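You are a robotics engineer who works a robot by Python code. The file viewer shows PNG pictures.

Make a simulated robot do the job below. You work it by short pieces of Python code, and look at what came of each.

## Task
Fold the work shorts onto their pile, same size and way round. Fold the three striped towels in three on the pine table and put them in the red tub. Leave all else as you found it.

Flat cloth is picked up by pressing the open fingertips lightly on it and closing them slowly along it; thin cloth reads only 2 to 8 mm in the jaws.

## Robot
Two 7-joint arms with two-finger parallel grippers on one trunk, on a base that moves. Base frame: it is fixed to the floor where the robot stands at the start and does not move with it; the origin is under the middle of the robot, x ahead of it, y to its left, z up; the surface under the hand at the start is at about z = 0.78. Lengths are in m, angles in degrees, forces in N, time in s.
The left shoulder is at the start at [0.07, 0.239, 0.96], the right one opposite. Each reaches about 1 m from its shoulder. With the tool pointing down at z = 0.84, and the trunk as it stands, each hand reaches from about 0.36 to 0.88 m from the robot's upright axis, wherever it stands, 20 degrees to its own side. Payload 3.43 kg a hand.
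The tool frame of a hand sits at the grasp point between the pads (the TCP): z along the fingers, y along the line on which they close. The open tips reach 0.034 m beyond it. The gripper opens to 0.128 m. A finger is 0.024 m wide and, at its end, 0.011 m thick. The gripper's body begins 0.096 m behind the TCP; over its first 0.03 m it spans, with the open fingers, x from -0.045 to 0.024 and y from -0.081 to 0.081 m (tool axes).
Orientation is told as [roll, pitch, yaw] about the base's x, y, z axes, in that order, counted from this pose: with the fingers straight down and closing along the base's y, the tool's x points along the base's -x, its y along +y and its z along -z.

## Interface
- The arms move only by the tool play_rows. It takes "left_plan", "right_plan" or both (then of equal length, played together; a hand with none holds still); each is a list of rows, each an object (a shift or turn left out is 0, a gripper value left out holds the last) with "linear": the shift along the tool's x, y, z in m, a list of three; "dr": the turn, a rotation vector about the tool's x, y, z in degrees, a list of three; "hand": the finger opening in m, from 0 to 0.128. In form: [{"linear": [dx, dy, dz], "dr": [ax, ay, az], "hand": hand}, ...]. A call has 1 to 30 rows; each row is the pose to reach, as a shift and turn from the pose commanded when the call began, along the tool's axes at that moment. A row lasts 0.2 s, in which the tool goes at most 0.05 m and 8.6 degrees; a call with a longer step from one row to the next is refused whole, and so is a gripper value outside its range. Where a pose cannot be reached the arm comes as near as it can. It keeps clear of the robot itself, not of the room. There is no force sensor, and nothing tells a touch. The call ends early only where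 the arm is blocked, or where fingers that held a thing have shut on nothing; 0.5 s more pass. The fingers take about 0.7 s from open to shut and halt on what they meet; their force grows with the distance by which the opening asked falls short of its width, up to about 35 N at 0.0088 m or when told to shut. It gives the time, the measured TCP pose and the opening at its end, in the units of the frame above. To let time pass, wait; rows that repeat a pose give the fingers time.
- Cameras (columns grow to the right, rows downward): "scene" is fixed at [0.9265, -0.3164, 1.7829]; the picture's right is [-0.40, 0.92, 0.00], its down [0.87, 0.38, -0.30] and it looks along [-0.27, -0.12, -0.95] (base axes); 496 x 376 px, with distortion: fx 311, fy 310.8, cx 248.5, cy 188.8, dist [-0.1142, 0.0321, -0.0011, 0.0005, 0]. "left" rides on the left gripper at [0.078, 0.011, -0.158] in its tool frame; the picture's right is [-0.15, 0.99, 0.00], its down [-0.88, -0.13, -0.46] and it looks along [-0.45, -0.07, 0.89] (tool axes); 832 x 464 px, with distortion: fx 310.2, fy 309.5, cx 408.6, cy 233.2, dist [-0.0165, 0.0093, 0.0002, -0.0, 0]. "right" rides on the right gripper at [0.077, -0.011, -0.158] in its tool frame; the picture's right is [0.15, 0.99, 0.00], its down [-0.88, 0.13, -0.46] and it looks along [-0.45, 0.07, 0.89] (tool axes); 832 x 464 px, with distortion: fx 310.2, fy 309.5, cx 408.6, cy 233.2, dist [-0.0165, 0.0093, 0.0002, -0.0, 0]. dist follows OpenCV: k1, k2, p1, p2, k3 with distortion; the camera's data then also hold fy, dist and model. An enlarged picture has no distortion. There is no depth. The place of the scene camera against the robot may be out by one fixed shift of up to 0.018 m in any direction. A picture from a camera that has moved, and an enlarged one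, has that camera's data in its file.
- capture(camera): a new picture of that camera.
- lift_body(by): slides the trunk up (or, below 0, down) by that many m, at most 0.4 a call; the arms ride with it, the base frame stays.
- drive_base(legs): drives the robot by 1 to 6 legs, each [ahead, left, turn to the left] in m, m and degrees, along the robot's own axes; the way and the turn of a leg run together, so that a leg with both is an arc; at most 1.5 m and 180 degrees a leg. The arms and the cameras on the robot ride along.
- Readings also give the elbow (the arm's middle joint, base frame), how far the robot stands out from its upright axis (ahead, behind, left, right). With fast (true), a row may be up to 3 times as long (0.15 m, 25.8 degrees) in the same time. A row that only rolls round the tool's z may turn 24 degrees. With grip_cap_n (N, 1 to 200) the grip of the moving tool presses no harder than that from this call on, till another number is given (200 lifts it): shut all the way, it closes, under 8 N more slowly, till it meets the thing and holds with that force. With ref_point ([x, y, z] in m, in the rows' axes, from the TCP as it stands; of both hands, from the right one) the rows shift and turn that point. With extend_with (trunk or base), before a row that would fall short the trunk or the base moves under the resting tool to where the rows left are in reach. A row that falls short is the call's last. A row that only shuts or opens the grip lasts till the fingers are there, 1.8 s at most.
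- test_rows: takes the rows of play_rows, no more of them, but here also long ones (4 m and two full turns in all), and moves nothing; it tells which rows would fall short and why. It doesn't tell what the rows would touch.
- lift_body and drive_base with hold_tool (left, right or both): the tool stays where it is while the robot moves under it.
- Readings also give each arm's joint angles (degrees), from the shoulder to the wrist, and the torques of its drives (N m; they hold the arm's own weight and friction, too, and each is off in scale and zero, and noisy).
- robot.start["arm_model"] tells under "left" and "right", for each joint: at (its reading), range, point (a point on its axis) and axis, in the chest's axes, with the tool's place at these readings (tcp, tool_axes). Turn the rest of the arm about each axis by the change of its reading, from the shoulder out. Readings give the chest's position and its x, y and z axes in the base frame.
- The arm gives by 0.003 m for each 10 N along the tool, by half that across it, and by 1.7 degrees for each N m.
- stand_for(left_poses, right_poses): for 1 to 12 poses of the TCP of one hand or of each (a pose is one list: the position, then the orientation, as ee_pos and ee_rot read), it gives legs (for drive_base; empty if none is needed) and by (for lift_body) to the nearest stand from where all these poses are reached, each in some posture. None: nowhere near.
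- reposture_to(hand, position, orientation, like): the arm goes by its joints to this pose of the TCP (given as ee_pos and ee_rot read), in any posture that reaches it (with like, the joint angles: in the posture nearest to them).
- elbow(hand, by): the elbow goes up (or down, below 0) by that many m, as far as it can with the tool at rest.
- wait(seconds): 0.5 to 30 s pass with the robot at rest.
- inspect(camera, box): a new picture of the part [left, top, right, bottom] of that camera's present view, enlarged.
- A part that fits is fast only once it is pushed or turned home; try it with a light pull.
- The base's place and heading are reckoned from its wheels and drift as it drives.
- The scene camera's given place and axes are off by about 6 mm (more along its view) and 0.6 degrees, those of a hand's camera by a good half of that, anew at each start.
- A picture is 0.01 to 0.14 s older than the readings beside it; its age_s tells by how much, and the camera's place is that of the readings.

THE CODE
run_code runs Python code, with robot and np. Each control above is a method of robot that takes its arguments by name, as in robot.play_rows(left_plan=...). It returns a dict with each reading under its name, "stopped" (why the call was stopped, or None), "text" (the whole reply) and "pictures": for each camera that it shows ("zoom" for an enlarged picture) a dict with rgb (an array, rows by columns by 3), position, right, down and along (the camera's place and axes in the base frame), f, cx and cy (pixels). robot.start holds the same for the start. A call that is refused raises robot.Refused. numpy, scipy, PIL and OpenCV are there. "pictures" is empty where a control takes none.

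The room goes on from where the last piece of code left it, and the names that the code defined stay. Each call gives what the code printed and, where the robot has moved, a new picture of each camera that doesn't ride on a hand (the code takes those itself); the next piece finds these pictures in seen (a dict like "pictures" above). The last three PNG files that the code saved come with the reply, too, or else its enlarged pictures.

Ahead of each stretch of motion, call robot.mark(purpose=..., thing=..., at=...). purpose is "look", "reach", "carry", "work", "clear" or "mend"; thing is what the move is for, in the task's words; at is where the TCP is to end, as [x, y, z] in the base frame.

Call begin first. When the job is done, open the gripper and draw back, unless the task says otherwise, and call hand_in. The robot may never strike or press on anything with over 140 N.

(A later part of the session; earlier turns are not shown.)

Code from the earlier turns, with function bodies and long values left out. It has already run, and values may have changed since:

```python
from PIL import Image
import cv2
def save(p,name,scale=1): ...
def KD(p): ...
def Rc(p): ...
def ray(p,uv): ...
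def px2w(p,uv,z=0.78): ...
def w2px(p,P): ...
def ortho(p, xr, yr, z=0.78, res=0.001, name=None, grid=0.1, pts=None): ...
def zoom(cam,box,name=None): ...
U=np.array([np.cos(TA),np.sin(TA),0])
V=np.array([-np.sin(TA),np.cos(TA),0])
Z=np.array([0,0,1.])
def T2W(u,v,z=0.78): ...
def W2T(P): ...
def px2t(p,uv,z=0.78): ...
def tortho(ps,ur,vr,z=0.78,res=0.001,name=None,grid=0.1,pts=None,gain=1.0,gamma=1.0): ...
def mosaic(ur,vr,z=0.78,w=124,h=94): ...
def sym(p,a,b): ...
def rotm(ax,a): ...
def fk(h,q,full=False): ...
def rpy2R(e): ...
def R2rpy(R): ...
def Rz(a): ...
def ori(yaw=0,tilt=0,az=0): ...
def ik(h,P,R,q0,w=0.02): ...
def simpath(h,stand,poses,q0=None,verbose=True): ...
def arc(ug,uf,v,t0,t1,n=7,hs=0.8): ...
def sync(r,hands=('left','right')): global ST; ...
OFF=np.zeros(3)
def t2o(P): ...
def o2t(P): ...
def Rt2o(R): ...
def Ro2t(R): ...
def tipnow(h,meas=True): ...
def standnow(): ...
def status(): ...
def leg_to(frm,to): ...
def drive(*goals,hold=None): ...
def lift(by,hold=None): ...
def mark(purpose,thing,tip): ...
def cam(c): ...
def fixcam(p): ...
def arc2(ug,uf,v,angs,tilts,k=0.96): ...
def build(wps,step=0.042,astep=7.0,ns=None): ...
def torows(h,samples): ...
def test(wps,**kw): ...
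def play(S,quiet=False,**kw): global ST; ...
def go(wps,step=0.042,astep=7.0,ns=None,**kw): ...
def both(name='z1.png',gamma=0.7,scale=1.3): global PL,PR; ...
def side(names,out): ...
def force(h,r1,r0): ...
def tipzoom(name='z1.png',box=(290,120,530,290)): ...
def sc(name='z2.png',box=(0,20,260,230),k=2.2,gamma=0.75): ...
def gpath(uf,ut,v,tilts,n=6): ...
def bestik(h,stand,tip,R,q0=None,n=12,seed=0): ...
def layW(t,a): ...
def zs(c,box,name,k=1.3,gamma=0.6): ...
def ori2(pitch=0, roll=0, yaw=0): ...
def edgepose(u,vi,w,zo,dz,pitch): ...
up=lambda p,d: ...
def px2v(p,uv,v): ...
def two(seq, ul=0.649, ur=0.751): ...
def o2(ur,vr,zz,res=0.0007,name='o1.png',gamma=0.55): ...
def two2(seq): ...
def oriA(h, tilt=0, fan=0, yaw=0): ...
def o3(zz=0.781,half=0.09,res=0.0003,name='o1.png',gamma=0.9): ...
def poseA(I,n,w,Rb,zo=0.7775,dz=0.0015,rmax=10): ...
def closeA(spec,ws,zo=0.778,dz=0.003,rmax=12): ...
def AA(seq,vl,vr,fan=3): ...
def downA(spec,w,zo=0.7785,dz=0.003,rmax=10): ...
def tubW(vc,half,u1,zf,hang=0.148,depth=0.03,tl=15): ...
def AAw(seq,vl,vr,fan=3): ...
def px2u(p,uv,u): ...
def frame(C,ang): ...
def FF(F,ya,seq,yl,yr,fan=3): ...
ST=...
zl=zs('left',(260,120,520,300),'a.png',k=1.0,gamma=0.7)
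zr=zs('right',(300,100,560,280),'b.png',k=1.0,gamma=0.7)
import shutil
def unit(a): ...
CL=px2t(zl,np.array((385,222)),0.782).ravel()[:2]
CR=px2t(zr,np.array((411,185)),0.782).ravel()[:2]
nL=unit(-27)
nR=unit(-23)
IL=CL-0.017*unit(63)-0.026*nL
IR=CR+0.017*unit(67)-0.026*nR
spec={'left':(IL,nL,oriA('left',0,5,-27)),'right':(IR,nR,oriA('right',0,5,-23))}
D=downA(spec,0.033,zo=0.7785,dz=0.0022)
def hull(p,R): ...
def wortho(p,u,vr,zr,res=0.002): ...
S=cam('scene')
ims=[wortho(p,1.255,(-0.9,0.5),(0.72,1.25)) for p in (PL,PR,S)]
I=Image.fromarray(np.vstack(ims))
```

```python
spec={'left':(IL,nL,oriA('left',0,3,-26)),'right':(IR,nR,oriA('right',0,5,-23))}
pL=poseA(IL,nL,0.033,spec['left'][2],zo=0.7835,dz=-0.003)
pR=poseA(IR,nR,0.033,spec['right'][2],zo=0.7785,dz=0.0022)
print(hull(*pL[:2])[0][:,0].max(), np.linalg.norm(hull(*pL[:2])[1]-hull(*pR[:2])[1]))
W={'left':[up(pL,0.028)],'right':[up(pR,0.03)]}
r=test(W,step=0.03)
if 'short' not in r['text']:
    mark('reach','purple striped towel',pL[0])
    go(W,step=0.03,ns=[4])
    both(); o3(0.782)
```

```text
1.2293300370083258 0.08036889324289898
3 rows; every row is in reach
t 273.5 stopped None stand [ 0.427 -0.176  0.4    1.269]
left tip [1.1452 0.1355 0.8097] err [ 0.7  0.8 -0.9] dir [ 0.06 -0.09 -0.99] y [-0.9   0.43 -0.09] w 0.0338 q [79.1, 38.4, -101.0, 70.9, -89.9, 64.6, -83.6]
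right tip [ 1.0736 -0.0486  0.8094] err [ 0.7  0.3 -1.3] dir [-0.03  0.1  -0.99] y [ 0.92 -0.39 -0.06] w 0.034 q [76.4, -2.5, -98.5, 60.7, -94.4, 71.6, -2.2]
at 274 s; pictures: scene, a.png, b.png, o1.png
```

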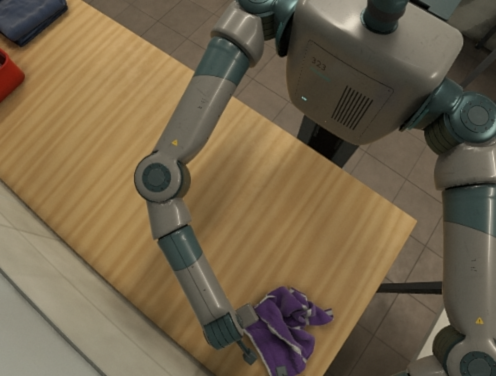

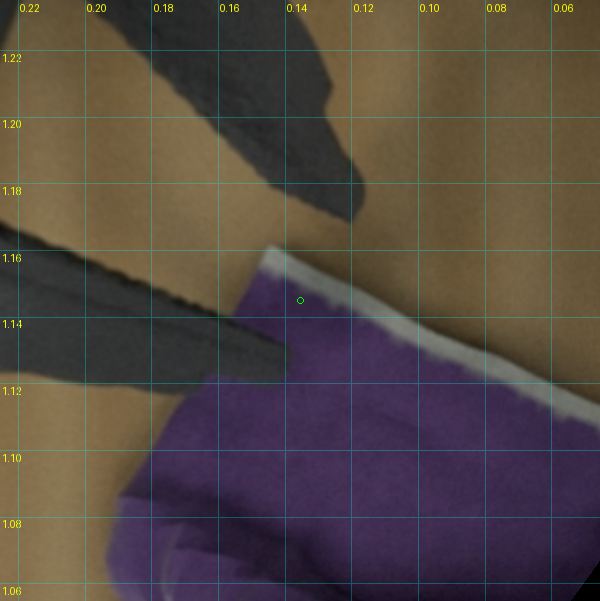

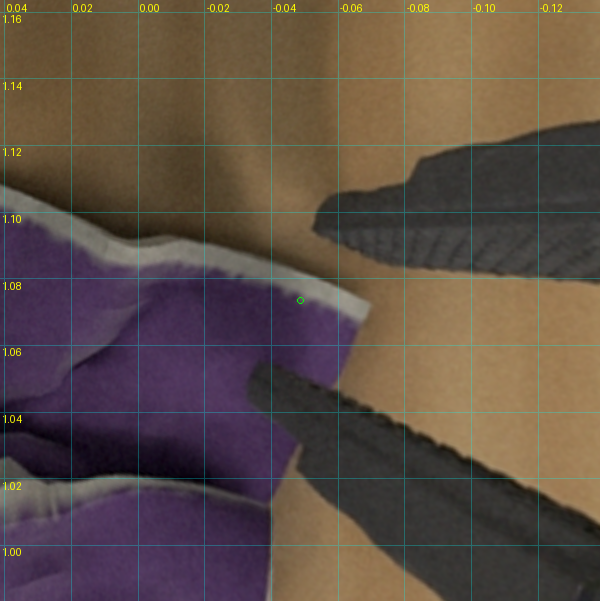

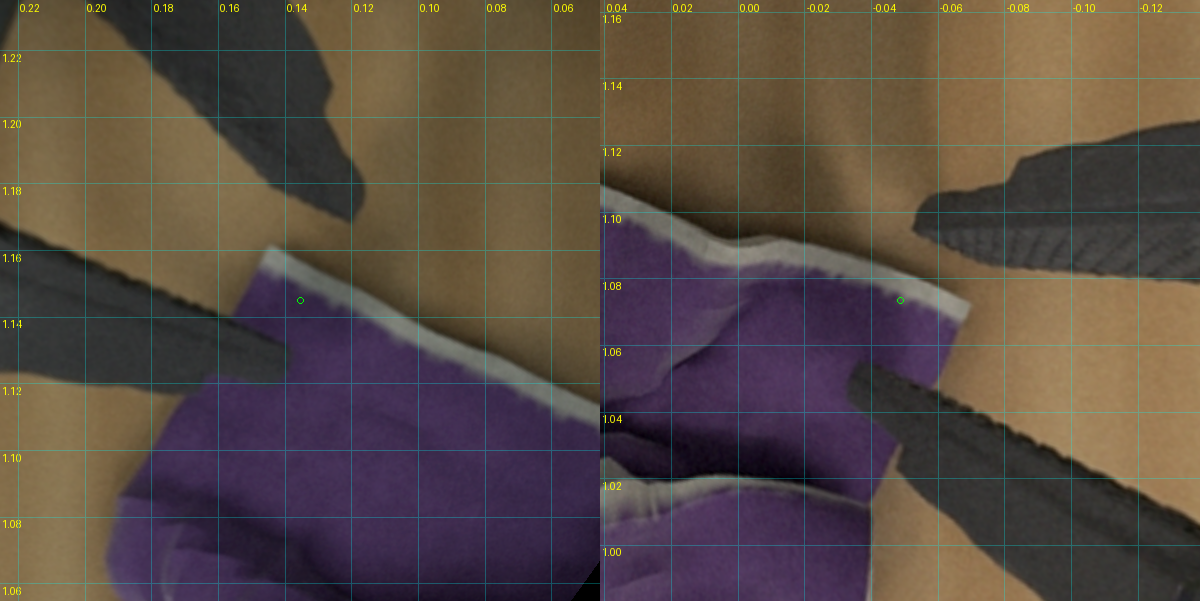

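```python
IL=np.array([1.161,0.144])-0.017*unit(63)-0.026*nL; IR=np.array([1.073,-0.0695])+0.018*unit(67)-0.026*nR
RL=oriA('left',0,3,-24); RR=oriA('right',0,5,-23)
pL=poseA(IL,nL,0.033,oriA('left',0,3,-26),zo=0.7832,dz=-0.003)
IL2=IL+np.array([-0.022,0.003]); nL2=unit(-24)
pL1=poseA(IL*0.3+IL2*0.7,nL,0.033,oriA('left',0,3,-25),zo=0.7812,dz=-0.001)
pL2=poseA(IL2,nL2,0.033,RL,zo=0.7785,dz=0.0020)
pR=poseA(IR,nR,0.033,RR,zo=0.7785,dz=0.0022)
for p in (pL,pL1,pL2): print(hull(*p[:2])[0][:,0].max())
W={'left':[up(pL,0.007),pL,pL1,pL2],'right':[up(pR,0.008),pR,pR,pR]}
r=test(W,ns=[2,2,3,2])
if 'short' not in r['text']:
    mark('reach','purple striped towel',pL2[0])
    go(W,ns=[2,2,3,2])
    both(); o3(0.782,half=0.07,res=0.00025,gamma=0.7); tipzoom('z1.png')
```

```text
1.229620891116577
1.2212148823925506
1.2274230060778235
9 rows; every row is in reach
t 275.9 stopped None stand [ 0.427 -0.176  0.4    1.269]
left tip [1.1251 0.1369 0.7828] err [ 2.  -0.1  2.7] dir [-0.07 -0.03 -1.  ] y [-0.91  0.41  0.06] w 0.0336 q [77.5, 33.8, -102.3, 64.0, -87.6, 70.8, -83.9]
right tip [ 1.0726 -0.0491  0.7826] err [1.3 0.1 1.9] dir [-0.03  0.1  -0.99] y [ 0.92 -0.39 -0.06] w 0.034 q [74.2, -3.5, -99.4, 57.7, -95.3, 70.0, -3.7]
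at 276 s; pictures: scene, b.png, o1.png, z1.png
```

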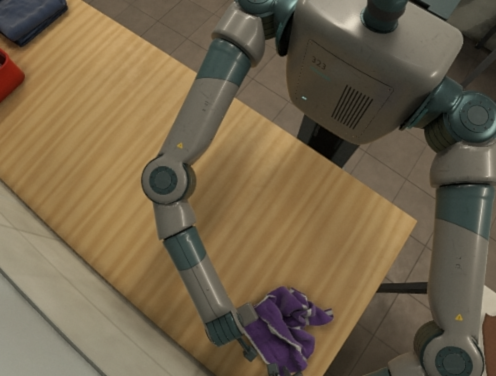

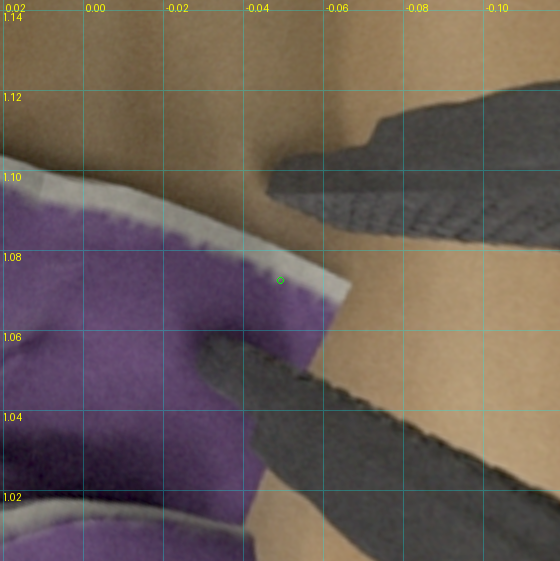

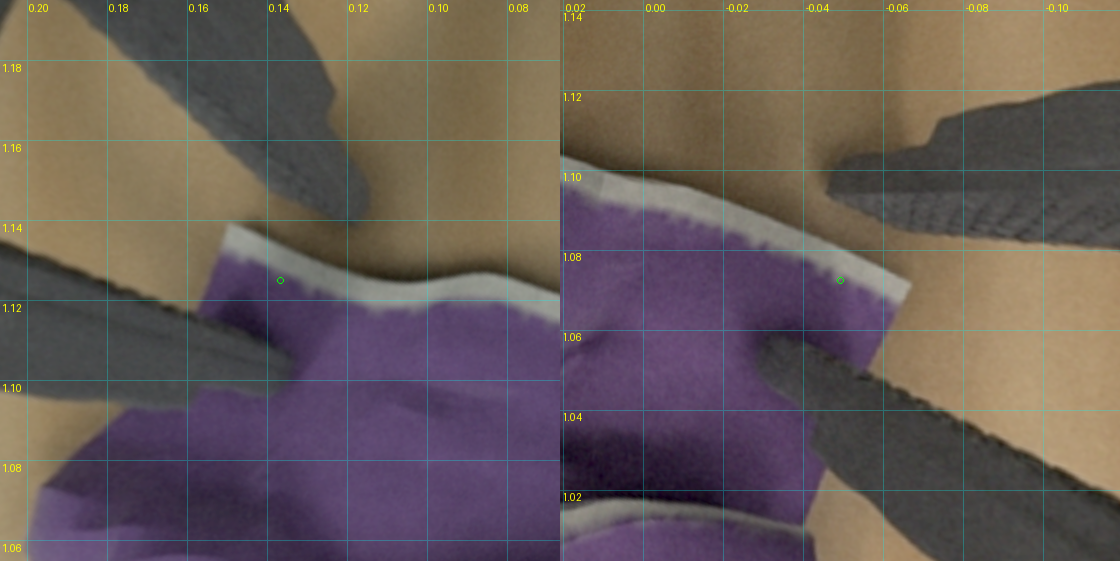

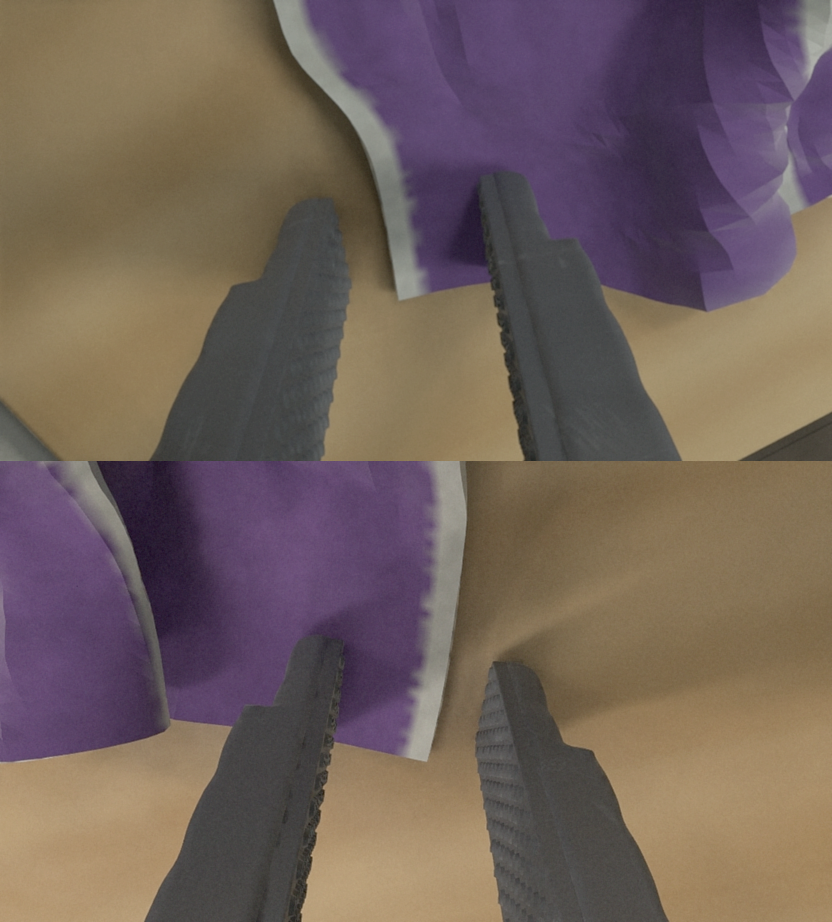

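```python
spec={'left':(IL2,nL2,RL),'right':(IR,nR,RR)}
W=closeA(spec,[0.027,0.02,0.013],zo=0.7785,dz=0.0022,rmax=7)
print([round(hull(*p[:2])[0][:,0].max(),3) for p in W['left']])
mark('reach','purple striped towel',W['left'][-1][0])
go(W,ns=[1,2,2,2])
pl,pr=W['left'][-1][0],W['right'][-1][0]
W={'left':[(pl+[-0.002,0,0.012],None,0.0),(pl+[-0.025,0,0.06],oriA('left',0,4,-22),0.0)],'right':[(pr+[-0.002,0,0.012],None,0.0),(pr+[-0.012,-0.004,0.06],oriA('right',0,5,-21),0.0)]}
mark('work','purple striped towel',W['left'][-1][0])
go(W,ns=[2,2])
both(); tipzoom('z2.png')
```

```text
[np.float64(1.228), np.float64(1.228), np.float64(1.227), np.float64(1.223)]
t 277.9 stopped None stand [ 0.427 -0.176  0.4    1.269]
left tip [1.1139 0.142  0.7838] err [ 3.1 -0.4  4.3] dir [-0.13  0.   -0.99] y [-0.91  0.4   0.11] w 0.0084 q [77.7, 33.1, -103.0, 63.1, -86.8, 73.9, -84.2]
right tip [ 1.0614 -0.0422  0.7842] err [2.5 1.7 4.3] dir [-0.08  0.13 -0.99] y [ 0.92 -0.38 -0.12] w 0.0029 q [73.5, -3.5, -97.9, 57.1, -92.9, 70.6, -5.7]
t 279.7 stopped None stand [ 0.427 -0.176  0.4    1.269]
left tip [1.0863 0.1434 0.8391] err [ 0.5  1.  -0.4] dir [-0.02 -0.07 -1.  ] y [-0.93  0.37 -0.  ] w 0.0027 q [81.9, 43.8, -101.4, 82.7, -90.0, 70.9, -73.5]
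right tip [ 1.0478 -0.0483  0.8396] err [ 0.9 -0.4 -0.3] dir [ 0.03  0.08 -1.  ] y [ 0.93 -0.36  0.  ] w 0.0029 q [79.8, -0.2, -100.0, 73.0, -98.0, 72.8, 6.4]
at 280 s; pictures: scene, z1.png, z2.png
```

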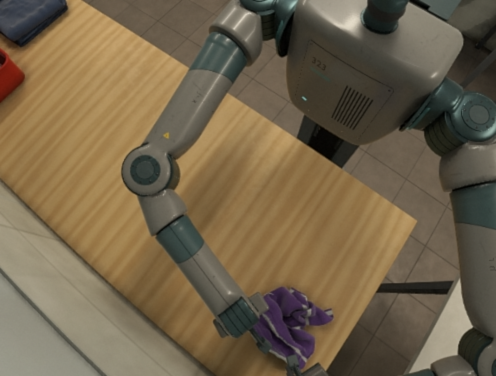

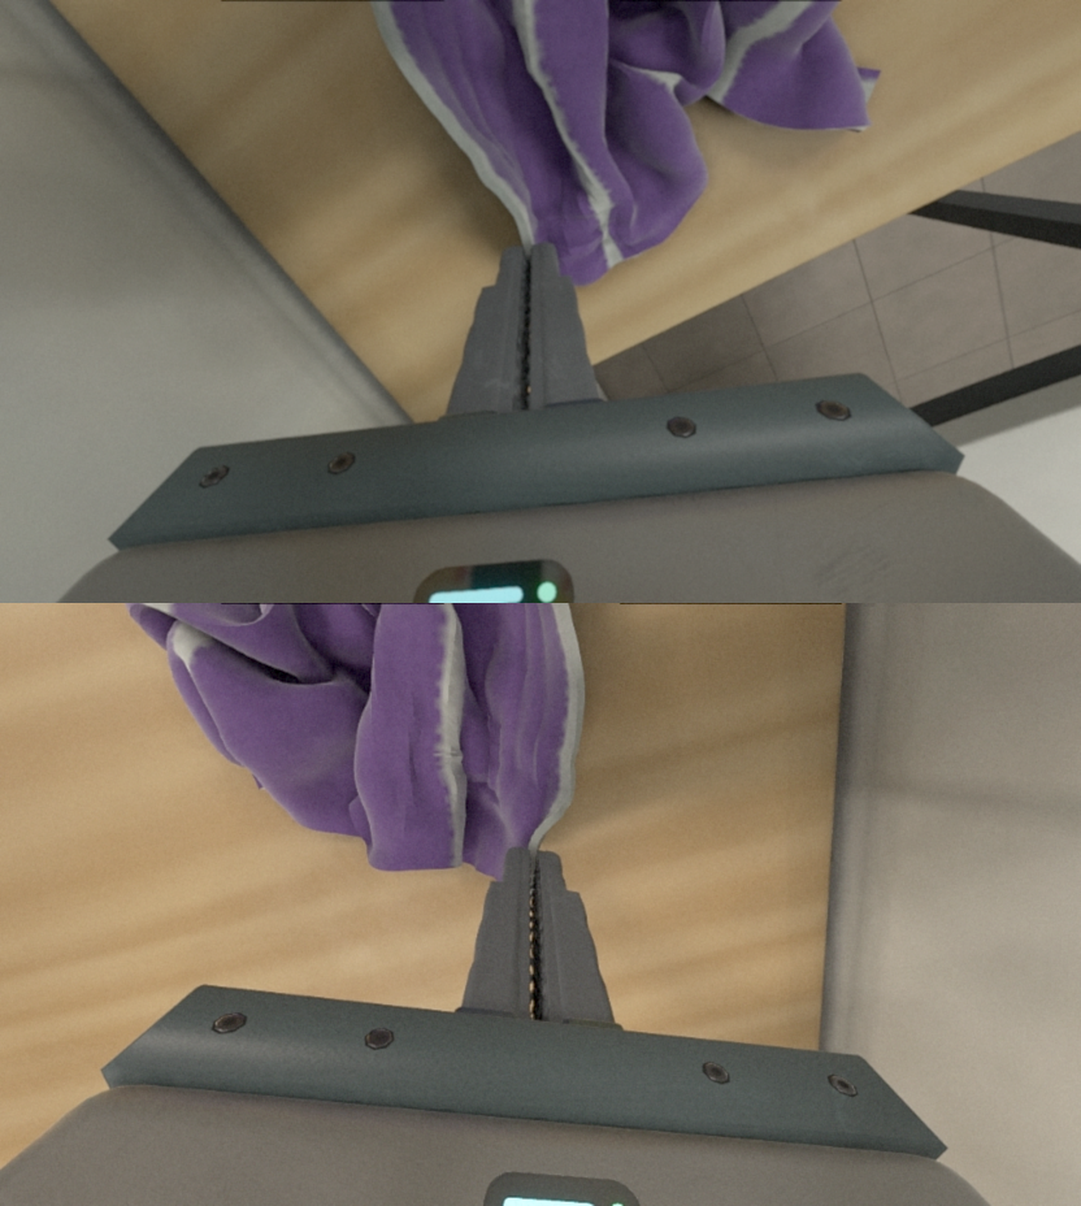

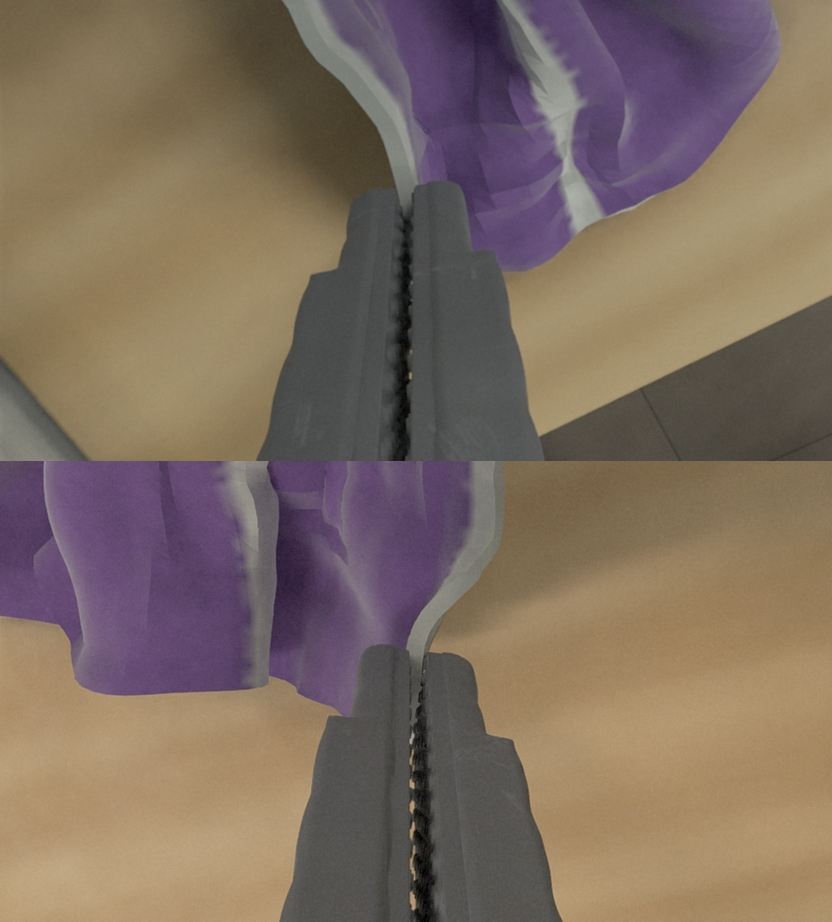

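```python
import linecache
keys=[k for k in linecache.cache if k.startswith('<')]
print(len(keys),keys[-30:])
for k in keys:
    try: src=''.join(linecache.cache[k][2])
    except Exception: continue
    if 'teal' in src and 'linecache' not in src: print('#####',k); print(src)
```

```text
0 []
at 280 s; pictures: none, as the robot has not moved
```

```python
st=(0.245,-0.39,0,1.34)
for tl in (15,25):
  print('tilt',tl)
  for h,s in (('left',1),('right',-1)):
    seq=[(0.82,1.34,5),(1.025,1.315,tl),(0.975,1.258,tl*0.8),(0.81,1.10,tl*0.4),(0.66,0.96,0),(0.665,0.93,-4),(0.74,0.868,-16),(0.825,0.798,-32)]
    simpath(h,st,[((u,-0.39+s*0.102,zz),oriA(h,t,3)) for u,zz,t in seq],q0=np.array(ST[h+'_joint angles']))
```

```text
tilt 15
left [ 0.82 -0.29  1.34] q [ 126.   27. -100.   95.  -61.   89.  -24.] err 0.000 0.0 mg 26 elbow [0.64 0.02 1.57] wrist [ 0.8  -0.27  1.61]
left [ 1.02 -0.29  1.32] q [114.  16. -99.  60. -77.  87. -46.] err 0.000 0.0 mg 28 elbow [ 0.7  -0.06  1.51] wrist [ 0.96 -0.27  1.58]
left [ 0.98 -0.29  1.26] q [112.  21. -99.  76. -78.  84. -37.] err 0.000 0.0 mg 31 elbow [ 0.7  -0.02  1.49] wrist [ 0.92 -0.27  1.52]
left [ 0.81 -0.29  1.1 ] q [100.  32. -99. 112. -89.  79. -10.] err 0.000 0.0 mg 32 elbow [0.69 0.05 1.4 ] wrist [ 0.78 -0.27  1.37]
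left [ 0.66 -0.29  0.96] q [  82.   33. -102.  131. -106.   80.    9.] err 0.000 0.0 mg 13 elbow [0.68 0.06 1.28] wrist [ 0.66 -0.27  1.23]
left [ 0.66 -0.29  0.93] q [  78.   33. -100.  125. -105.   79.    4.] err 0.000 0.0 mg 19 elbow [0.68 0.06 1.25] wrist [ 0.68 -0.27  1.2 ]
left [ 0.74 -0.29  0.87] q [ 73.  28. -99.  97. -91.  78. -21.] err 0.000 0.0 mg 37 elbow [0.69 0.02 1.22] wrist [ 0.81 -0.27  1.13]
left [ 0.82 -0.29  0.8 ] q [  67.    9. -100.   42.  -75.   90.  -57.] err 0.000 0.0 mg 25 elbow [ 0.71 -0.12  1.17] wrist [ 0.97 -0.27  1.03]
right [ 0.82 -0.49  1.34] q [ 126.   28. -100.   95.  -61.   89.  -24.] err 0.000 0.0 mg 26 elbow [ 0.63 -0.8   1.57] wrist [ 0.8  -0.51  1.61]
right [ 1.02 -0.49  1.32] q [114.  16. -99.  60. -77.  86. -47.] err 0.000 0.0 mg 29 elbow [ 0.7  -0.71  1.51] wrist [ 0.96 -0.51  1.58]
right [ 0.98 -0.49  1.26] q [112.  22. -99.  76. -78.  84. -37.] err 0.000 0.0 mg 31 elbow [ 0.69 -0.76  1.49] wrist [ 0.92 -0.51  1.52]
right [ 0.81 -0.49  1.1 ] q [100.  32. -99. 112. -89.  79. -10.] err 0.000 0.0 mg 32 elbow [ 0.69 -0.83  1.4 ] wrist [ 0.78 -0.51  1.37]
right [ 0.66 -0.49  0.96] q [  82.   34. -101.  131. -106.   80.    9.] err 0.000 0.0 mg 13 elbow [ 0.68 -0.84  1.28] wrist [ 0.66 -0.51  1.23]
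right [ 0.66 -0.49  0.93] q [  77.   34. -100.  126. -105.   79.    3.] err 0.000 0.0 mg 18 elbow [ 0.68 -0.84  1.25] wrist [ 0.68 -0.51  1.2 ]
right [ 0.74 -0.49  0.87] q [ 73.  29. -99.  97. -91.  78. -21.] err 0.000 0.0 mg 37 elbow [ 0.68 -0.8   1.22] wrist [ 0.81 -0.51  1.13]
right [ 0.82 -0.49  0.8 ] q [  67.    9. -100.   42.  -75.   90.  -57.] err 0.000 0.0 mg 25 elbow [ 0.71 -0.66  1.17] wrist [ 0.97 -0.51  1.03]
tilt 25
left [ 0.82 -0.29  1.34] q [ 126.   27. -100.   95.  -61.   89.  -24.] err 0.000 0.0 mg 26 elbow [0.64 0.02 1.57] wrist [ 0.8  -0.27  1.61]
left [ 1.02 -0.29  1.32] q [114.  21. -97.  75. -87.  80. -37.] err 0.000 0.0 mg 35 elbow [ 0.69 -0.02  1.5 ] wrist [ 0.91 -0.27  1.56]
left [ 0.98 -0.29  1.26] q [111.  25. -98.  86. -87.  81. -30.] err 0.000 0.0 mg 34 elbow [0.69 0.   1.48] wrist [ 0.88 -0.27  1.51]
left [ 0.81 -0.29  1.1 ] q [100.  32. -99. 116. -93.  79.  -6.] err 0.000 0.0 mg 28 elbow [0.69 0.05 1.4 ] wrist [ 0.76 -0.27  1.37]
left [ 0.66 -0.29  0.96] q [  82.   33. -101.  131. -106.   80.    9.] err 0.000 0.0 mg 13 elbow [0.68 0.06 1.28] wrist [ 0.66 -0.27  1.23]
left [ 0.66 -0.29  0.93] q [  78.   33. -100.  125. -105.   79.    4.] err 0.000 0.0 mg 19 elbow [0.68 0.06 1.25] wrist [ 0.68 -0.27  1.2 ]
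left [ 0.74 -0.29  0.87] q [ 73.  28. -99.  97. -91.  78. -21.] err 0.000 0.0 mg 37 elbow [0.69 0.02 1.22] wrist [ 0.81 -0.27  1.13]
left [ 0.82 -0.29  0.8 ] q [  67.    9. -100.   42.  -75.   90.  -57.] err 0.000 0.0 mg 25 elbow [ 0.71 -0.12  1.17] wrist [ 0.97 -0.27  1.03]
right [ 0.82 -0.49  1.34] q [ 126.   28. -100.   95.  -61.   89.  -24.] err 0.000 0.0 mg 26 elbow [ 0.63 -0.8   1.57] wrist [ 0.8  -0.51  1.61]
right [ 1.02 -0.49  1.32] q [114.  22. -97.  75. -87.  80. -37.] err 0.000 0.0 mg 35 elbow [ 0.69 -0.75  1.5 ] wrist [ 0.91 -0.51  1.56]
right [ 0.98 -0.49  1.26] q [111.  25. -97.  86. -87.  81. -30.] err 0.000 0.0 mg 34 elbow [ 0.69 -0.78  1.48] wrist [ 0.88 -0.51  1.51]
right [ 0.81 -0.49  1.1 ] q [100.  33. -99. 116. -93.  79.  -7.] err 0.000 0.0 mg 28 elbow [ 0.68 -0.83  1.4 ] wrist [ 0.76 -0.51  1.37]
right [ 0.66 -0.49  0.96] q [  82.   34. -101.  131. -106.   80.    9.] err 0.000 0.0 mg 13 elbow [ 0.68 -0.84  1.28] wrist [ 0.66 -0.51  1.23]
right [ 0.66 -0.49  0.93] q [  77.   34. -100.  126. -105.   79.    3.] err 0.000 0.0 mg 18 elbow [ 0.68 -0.84  1.25] wrist [ 0.68 -0.51  1.2 ]
right [ 0.74 -0.49  0.87] q [ 73.  29. -99.  97. -91.  78. -21.] err 0.000 0.0 mg 37 elbow [ 0.68 -0.8   1.22] wrist [ 0.81 -0.51  1.13]
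right [ 0.82 -0.49  0.8 ] q [  67.    9. -100.   42.  -75.   90.  -57.] err 0.000 0.0 mg 25 elbow [ 0.71 -0.66  1.17] wrist [ 0.97 -0.51  1.03]
at 280 s; pictures: none, as the robot has not moved
```

```python
mark('work','purple striped towel',(1.025,-0.074,1.33))
lift(0.07)
def pair(c,yaw,half,zz,tilt,fan=3,w=0.0):
    d=np.array([-np.sin(np.radians(yaw)),np.cos(np.radians(yaw))])
    return {h:((c[0]+s*half*d[0],c[1]+s*half*d[1],zz),oriA(h,tilt,fan,yaw),w) for h,s in (('left',1),('right',-1))}
def pairs(L): return {h:[p[h] for p in L] for h in ('left','right')}
vc=standnow()[1]
W=pairs([pair((1.04,0.02),-11,0.101,1.03,3,4),pair((1.025,-0.07),-4,0.103,1.20,10,3),pair((1.025,vc),0,0.103,1.33,20,3)])
r=test(W,step=0.04)
if 'short' not in r['text']:
    go(W,step=0.04)
    both(); sc(box=(130,130,400,376))
```

```text
13 rows; every row is in reach
t 285.2 stopped None stand [ 0.427 -0.176  0.4    1.34 ]
left tip [ 1.0248 -0.0755  1.3309] err [-0.2 -2.1  0.9] dir [ 0.34 -0.06 -0.94] y [-0.94 -0.   -0.34] w 0.0025 q [119.1, 31.0, -88.9, 107.2, -80.4, 90.0, -13.6]
right tip [ 1.024  -0.2822  1.33  ] err [-1.  -2.7 -0. ] dir [ 0.34  0.06 -0.94] y [ 0.94 -0.    0.34] w 0.0027 q [114.6, 32.2, -82.8, 108.1, -82.7, 94.7, -13.0]
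at 288 s; pictures: scene, z1.png, z2.png
```

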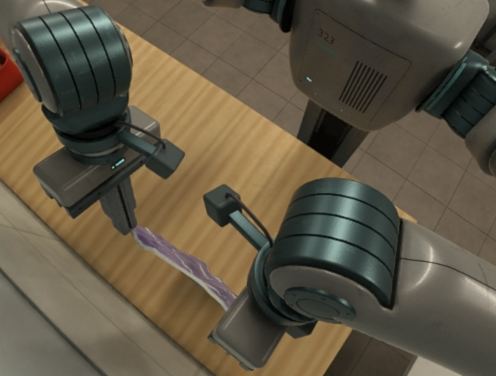

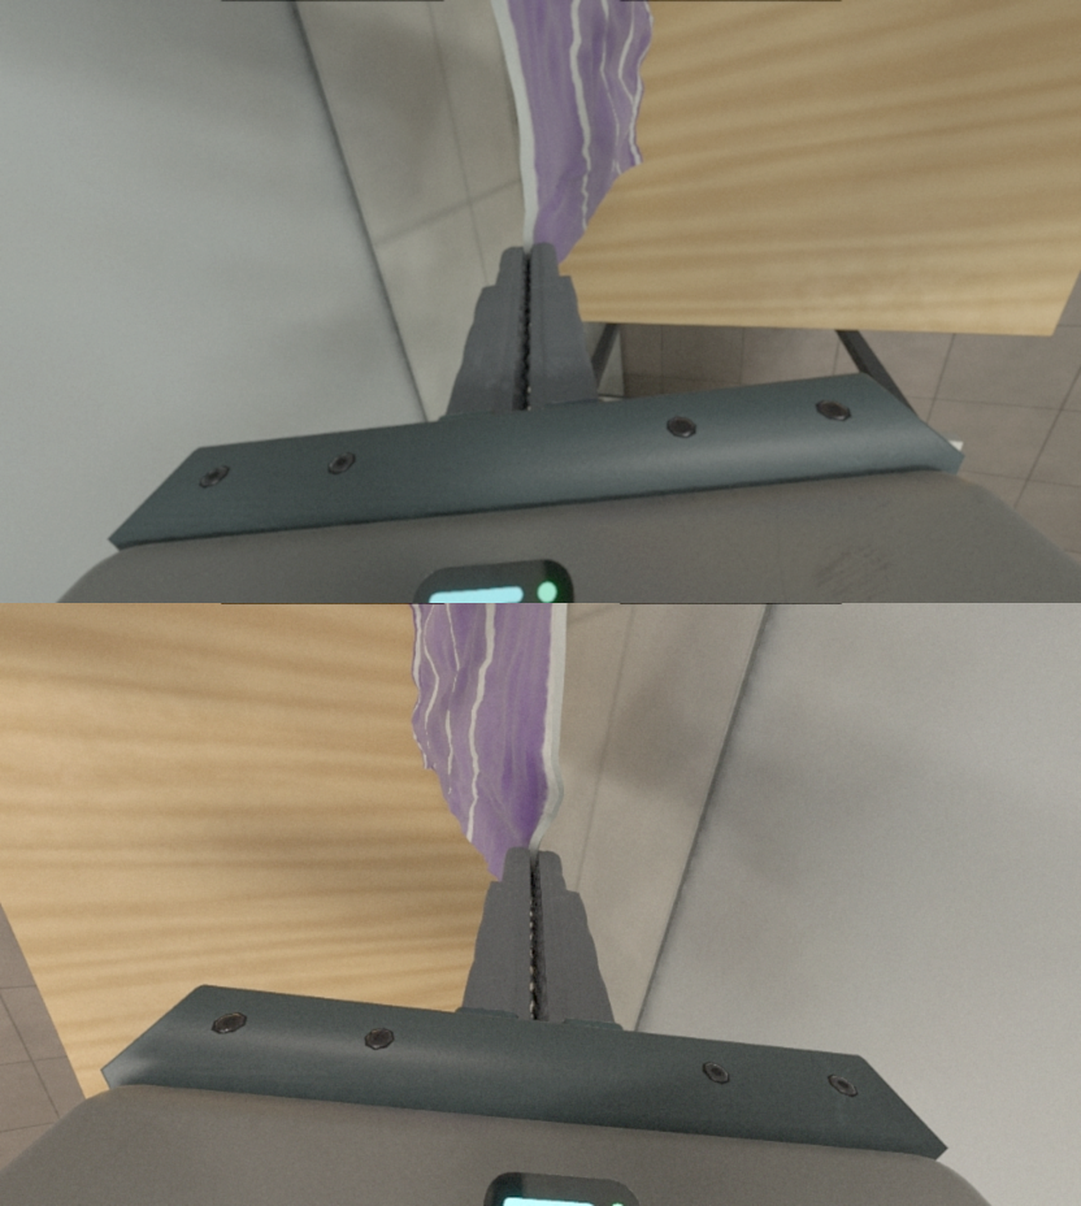

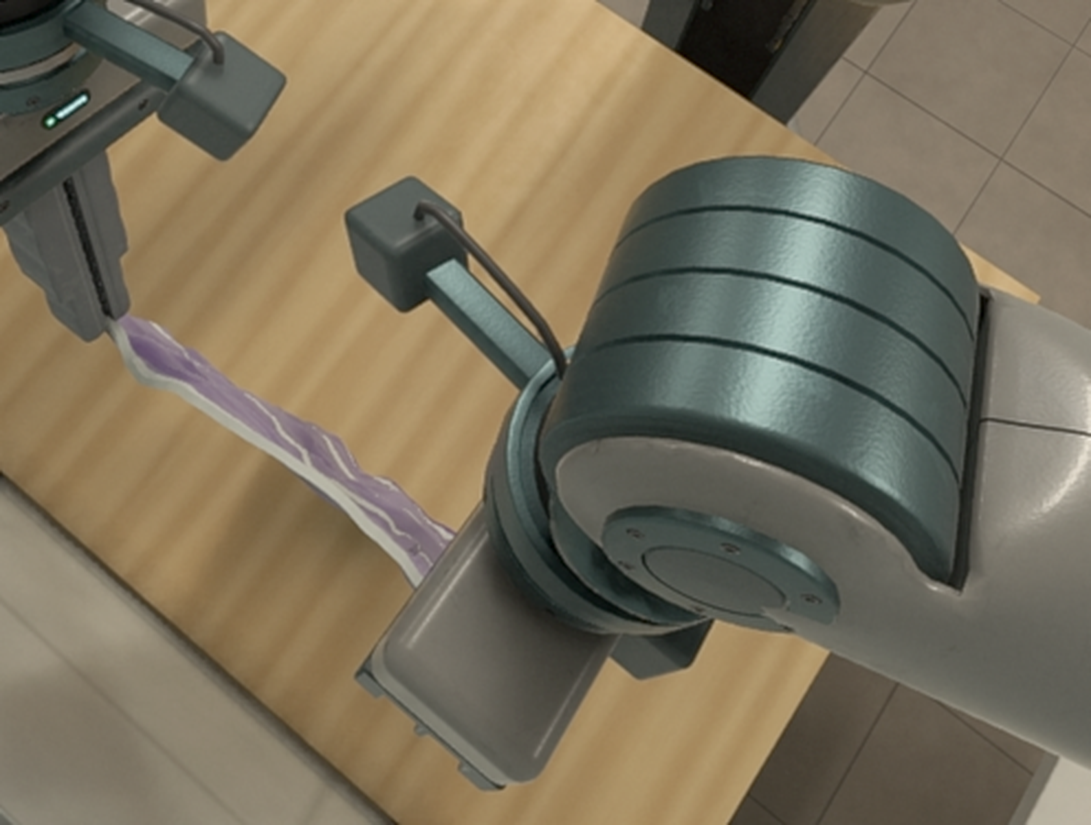

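```python
mark('work','purple striped towel',(0.66,vc+0.103,0.96))
s=standnow()
drive((0.245,s[1],s[2]),hold='both')
vc=(tipnow('left')[0][1]+tipnow('right')[0][1])/2
W=AA([(1.012,1.30,19),(0.975,1.258,16),(0.81,1.10,8),(0.665,0.96,0)],vc+0.103,vc-0.103)
r=test(W,step=0.035)
both(); print(vc)
```

```text
t 292.7 stopped None stand [ 0.243 -0.175  0.3    1.34 ]
left tip [ 1.0246 -0.077   1.3303] err [0. 0. 0.] dir [ 0.34 -0.05 -0.94] y [-0.94  0.   -0.34] w 0.0025 q [112.4, 18.7, -90.6, 68.4, -86.3, 88.5, -40.6]
right tip [ 1.0241 -0.2836  1.3298] err [0. 0. 0.] dir [ 0.34  0.06 -0.94] y [ 0.94 -0.    0.34] w 0.0027 q [110.0, 20.4, -86.0, 69.6, -89.5, 91.2, -40.4]
15 rows; every row is in reach
-0.18030728196542628
at 294 s; pictures: scene, z1.png
```

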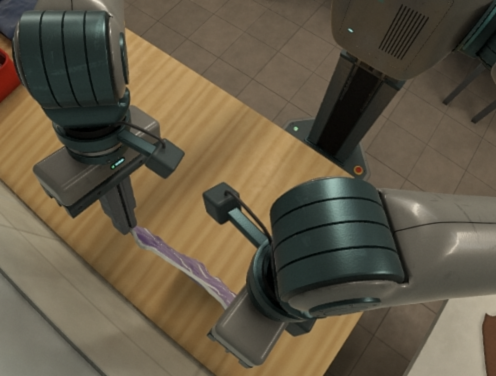

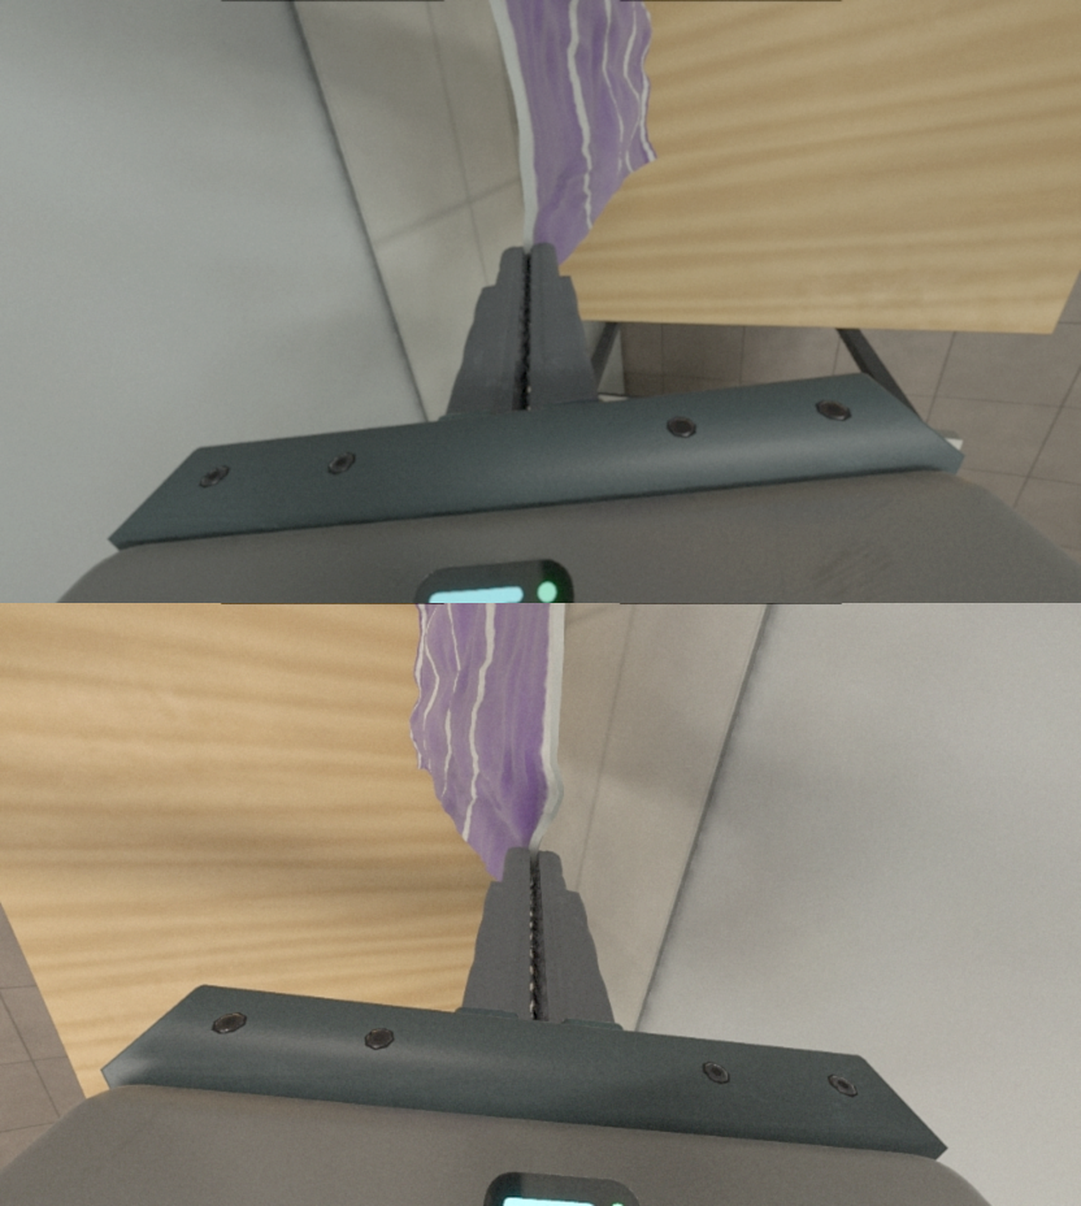

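```python
W=AA([(1.015,1.303,19),(0.975,1.258,16),(0.81,1.10,8),(0.665,0.96,0)],vc+0.103,vc-0.103)
go(W,step=0.033)
both()
z=sc(box=(130,150,400,376))
tortho(z,(0.55,1.15),(-0.45,0.1),z=0.783,res=0.0006,name='o1.png',gamma=0.7,grid=0.05)
```

```text
t 298.7 stopped None stand [ 0.243 -0.175  0.3    1.339]
left tip [ 0.6659 -0.0756  0.9598] err [ 0.9  1.8 -0.2] dir [-0.   -0.05 -1.  ] y [-1.  0.  0.] w 0.0025 q [85.8, 32.4, -105.4, 131.0, -105.2, 76.3, 10.4]
right tip [ 0.6656 -0.2826  0.9599] err [ 0.6  0.7 -0.1] dir [-0.01  0.05 -1.  ] y [ 1.   -0.   -0.01] w 0.0027 q [81.6, 34.6, -100.5, 131.6, -105.8, 80.4, 8.9]
at 299 s; pictures: scene, z1.png, z2.png, o1.png
```

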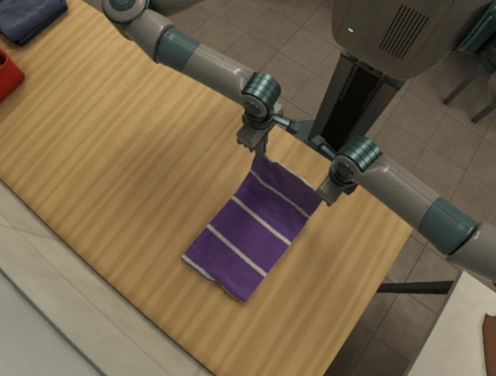

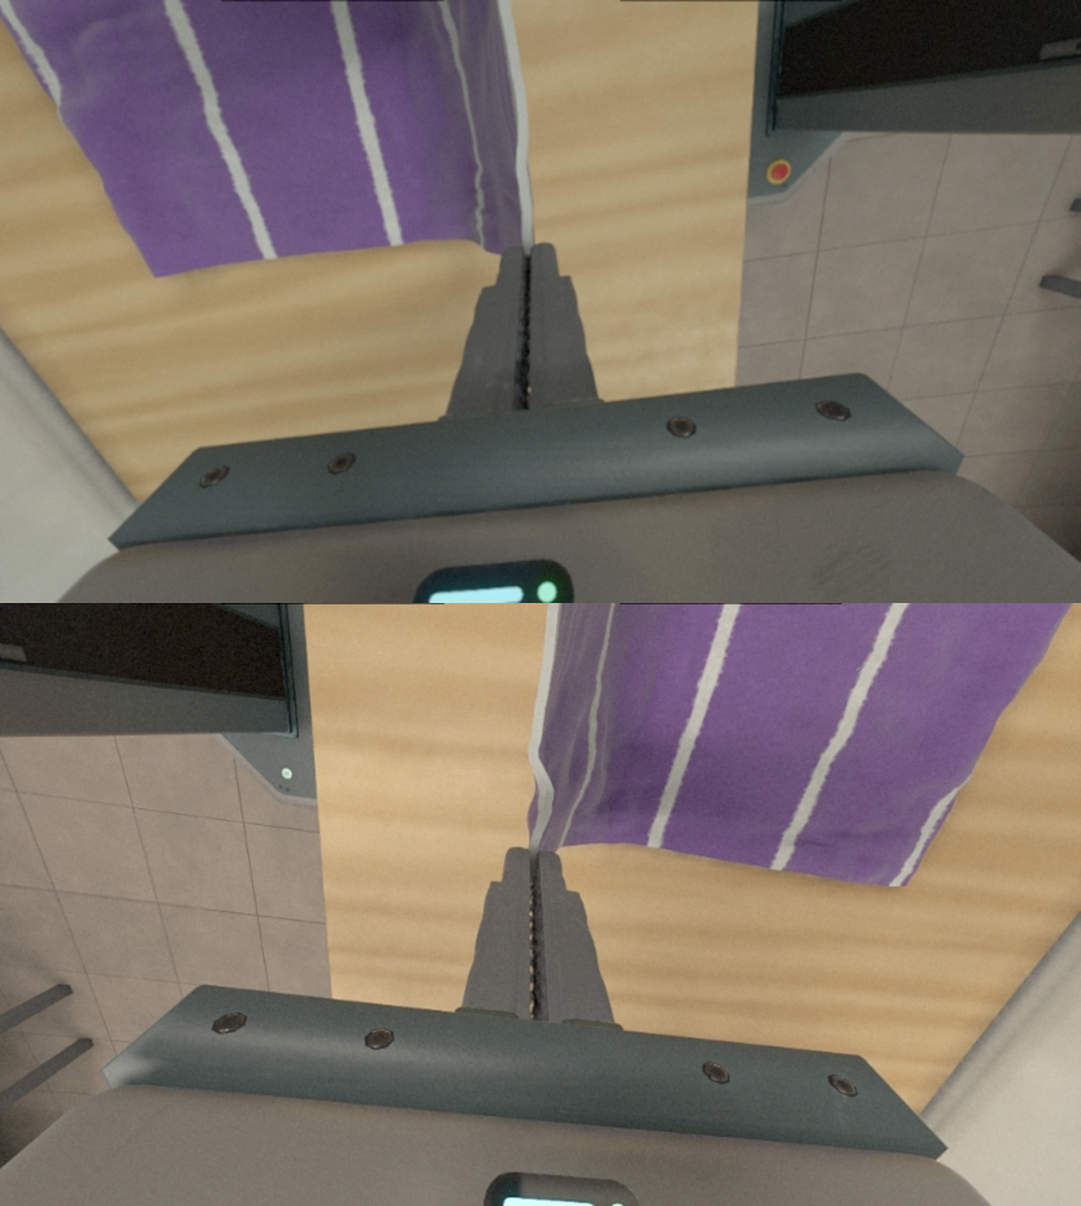

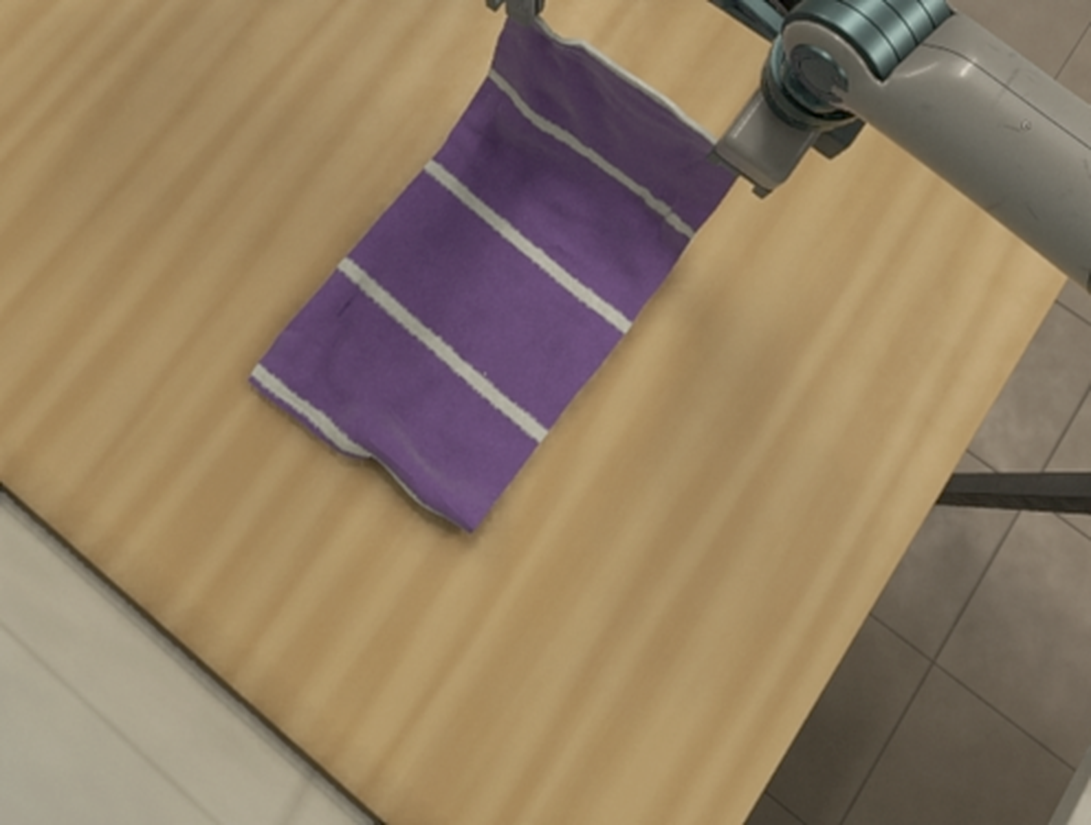

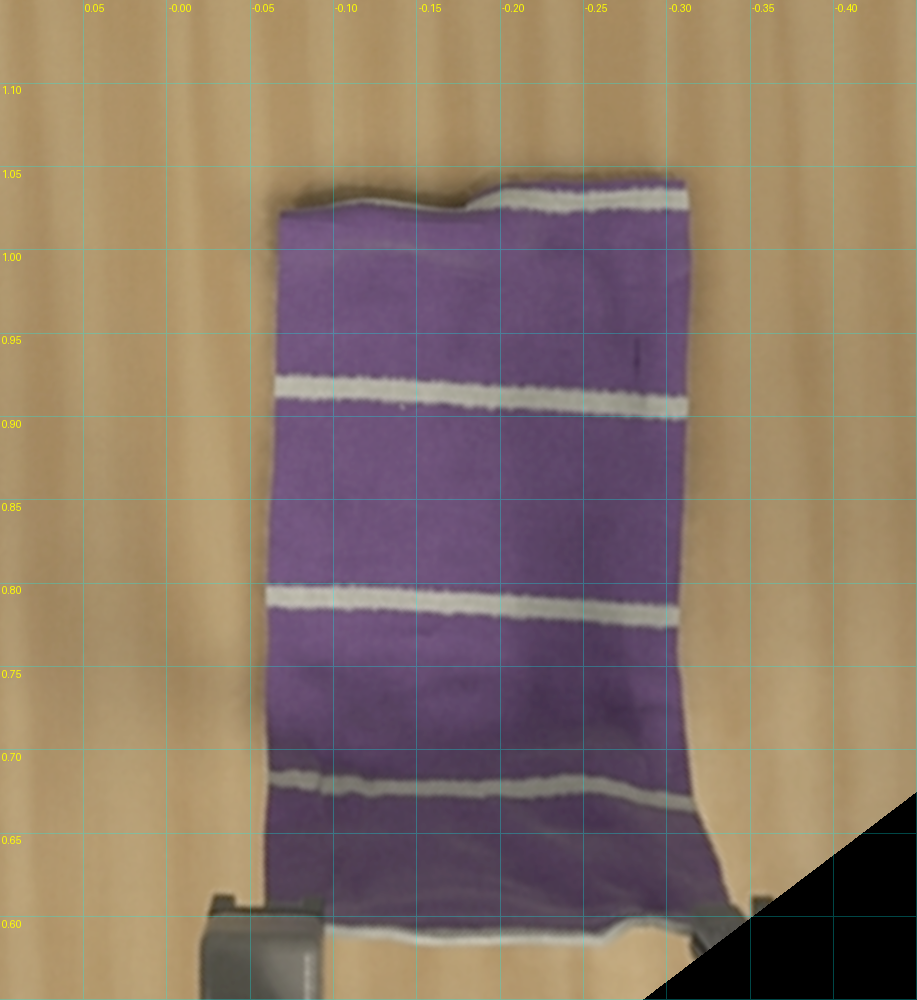

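```python
z=zs('scene',(175,245,259,309),'z2.png',k=2.2,gamma=0.7)
zl=zs('left',(0,0,260,230),'z1.png',k=1.6,gamma=0.7)
```

```text
at 299 s; pictures: z2.png, z1.png
```

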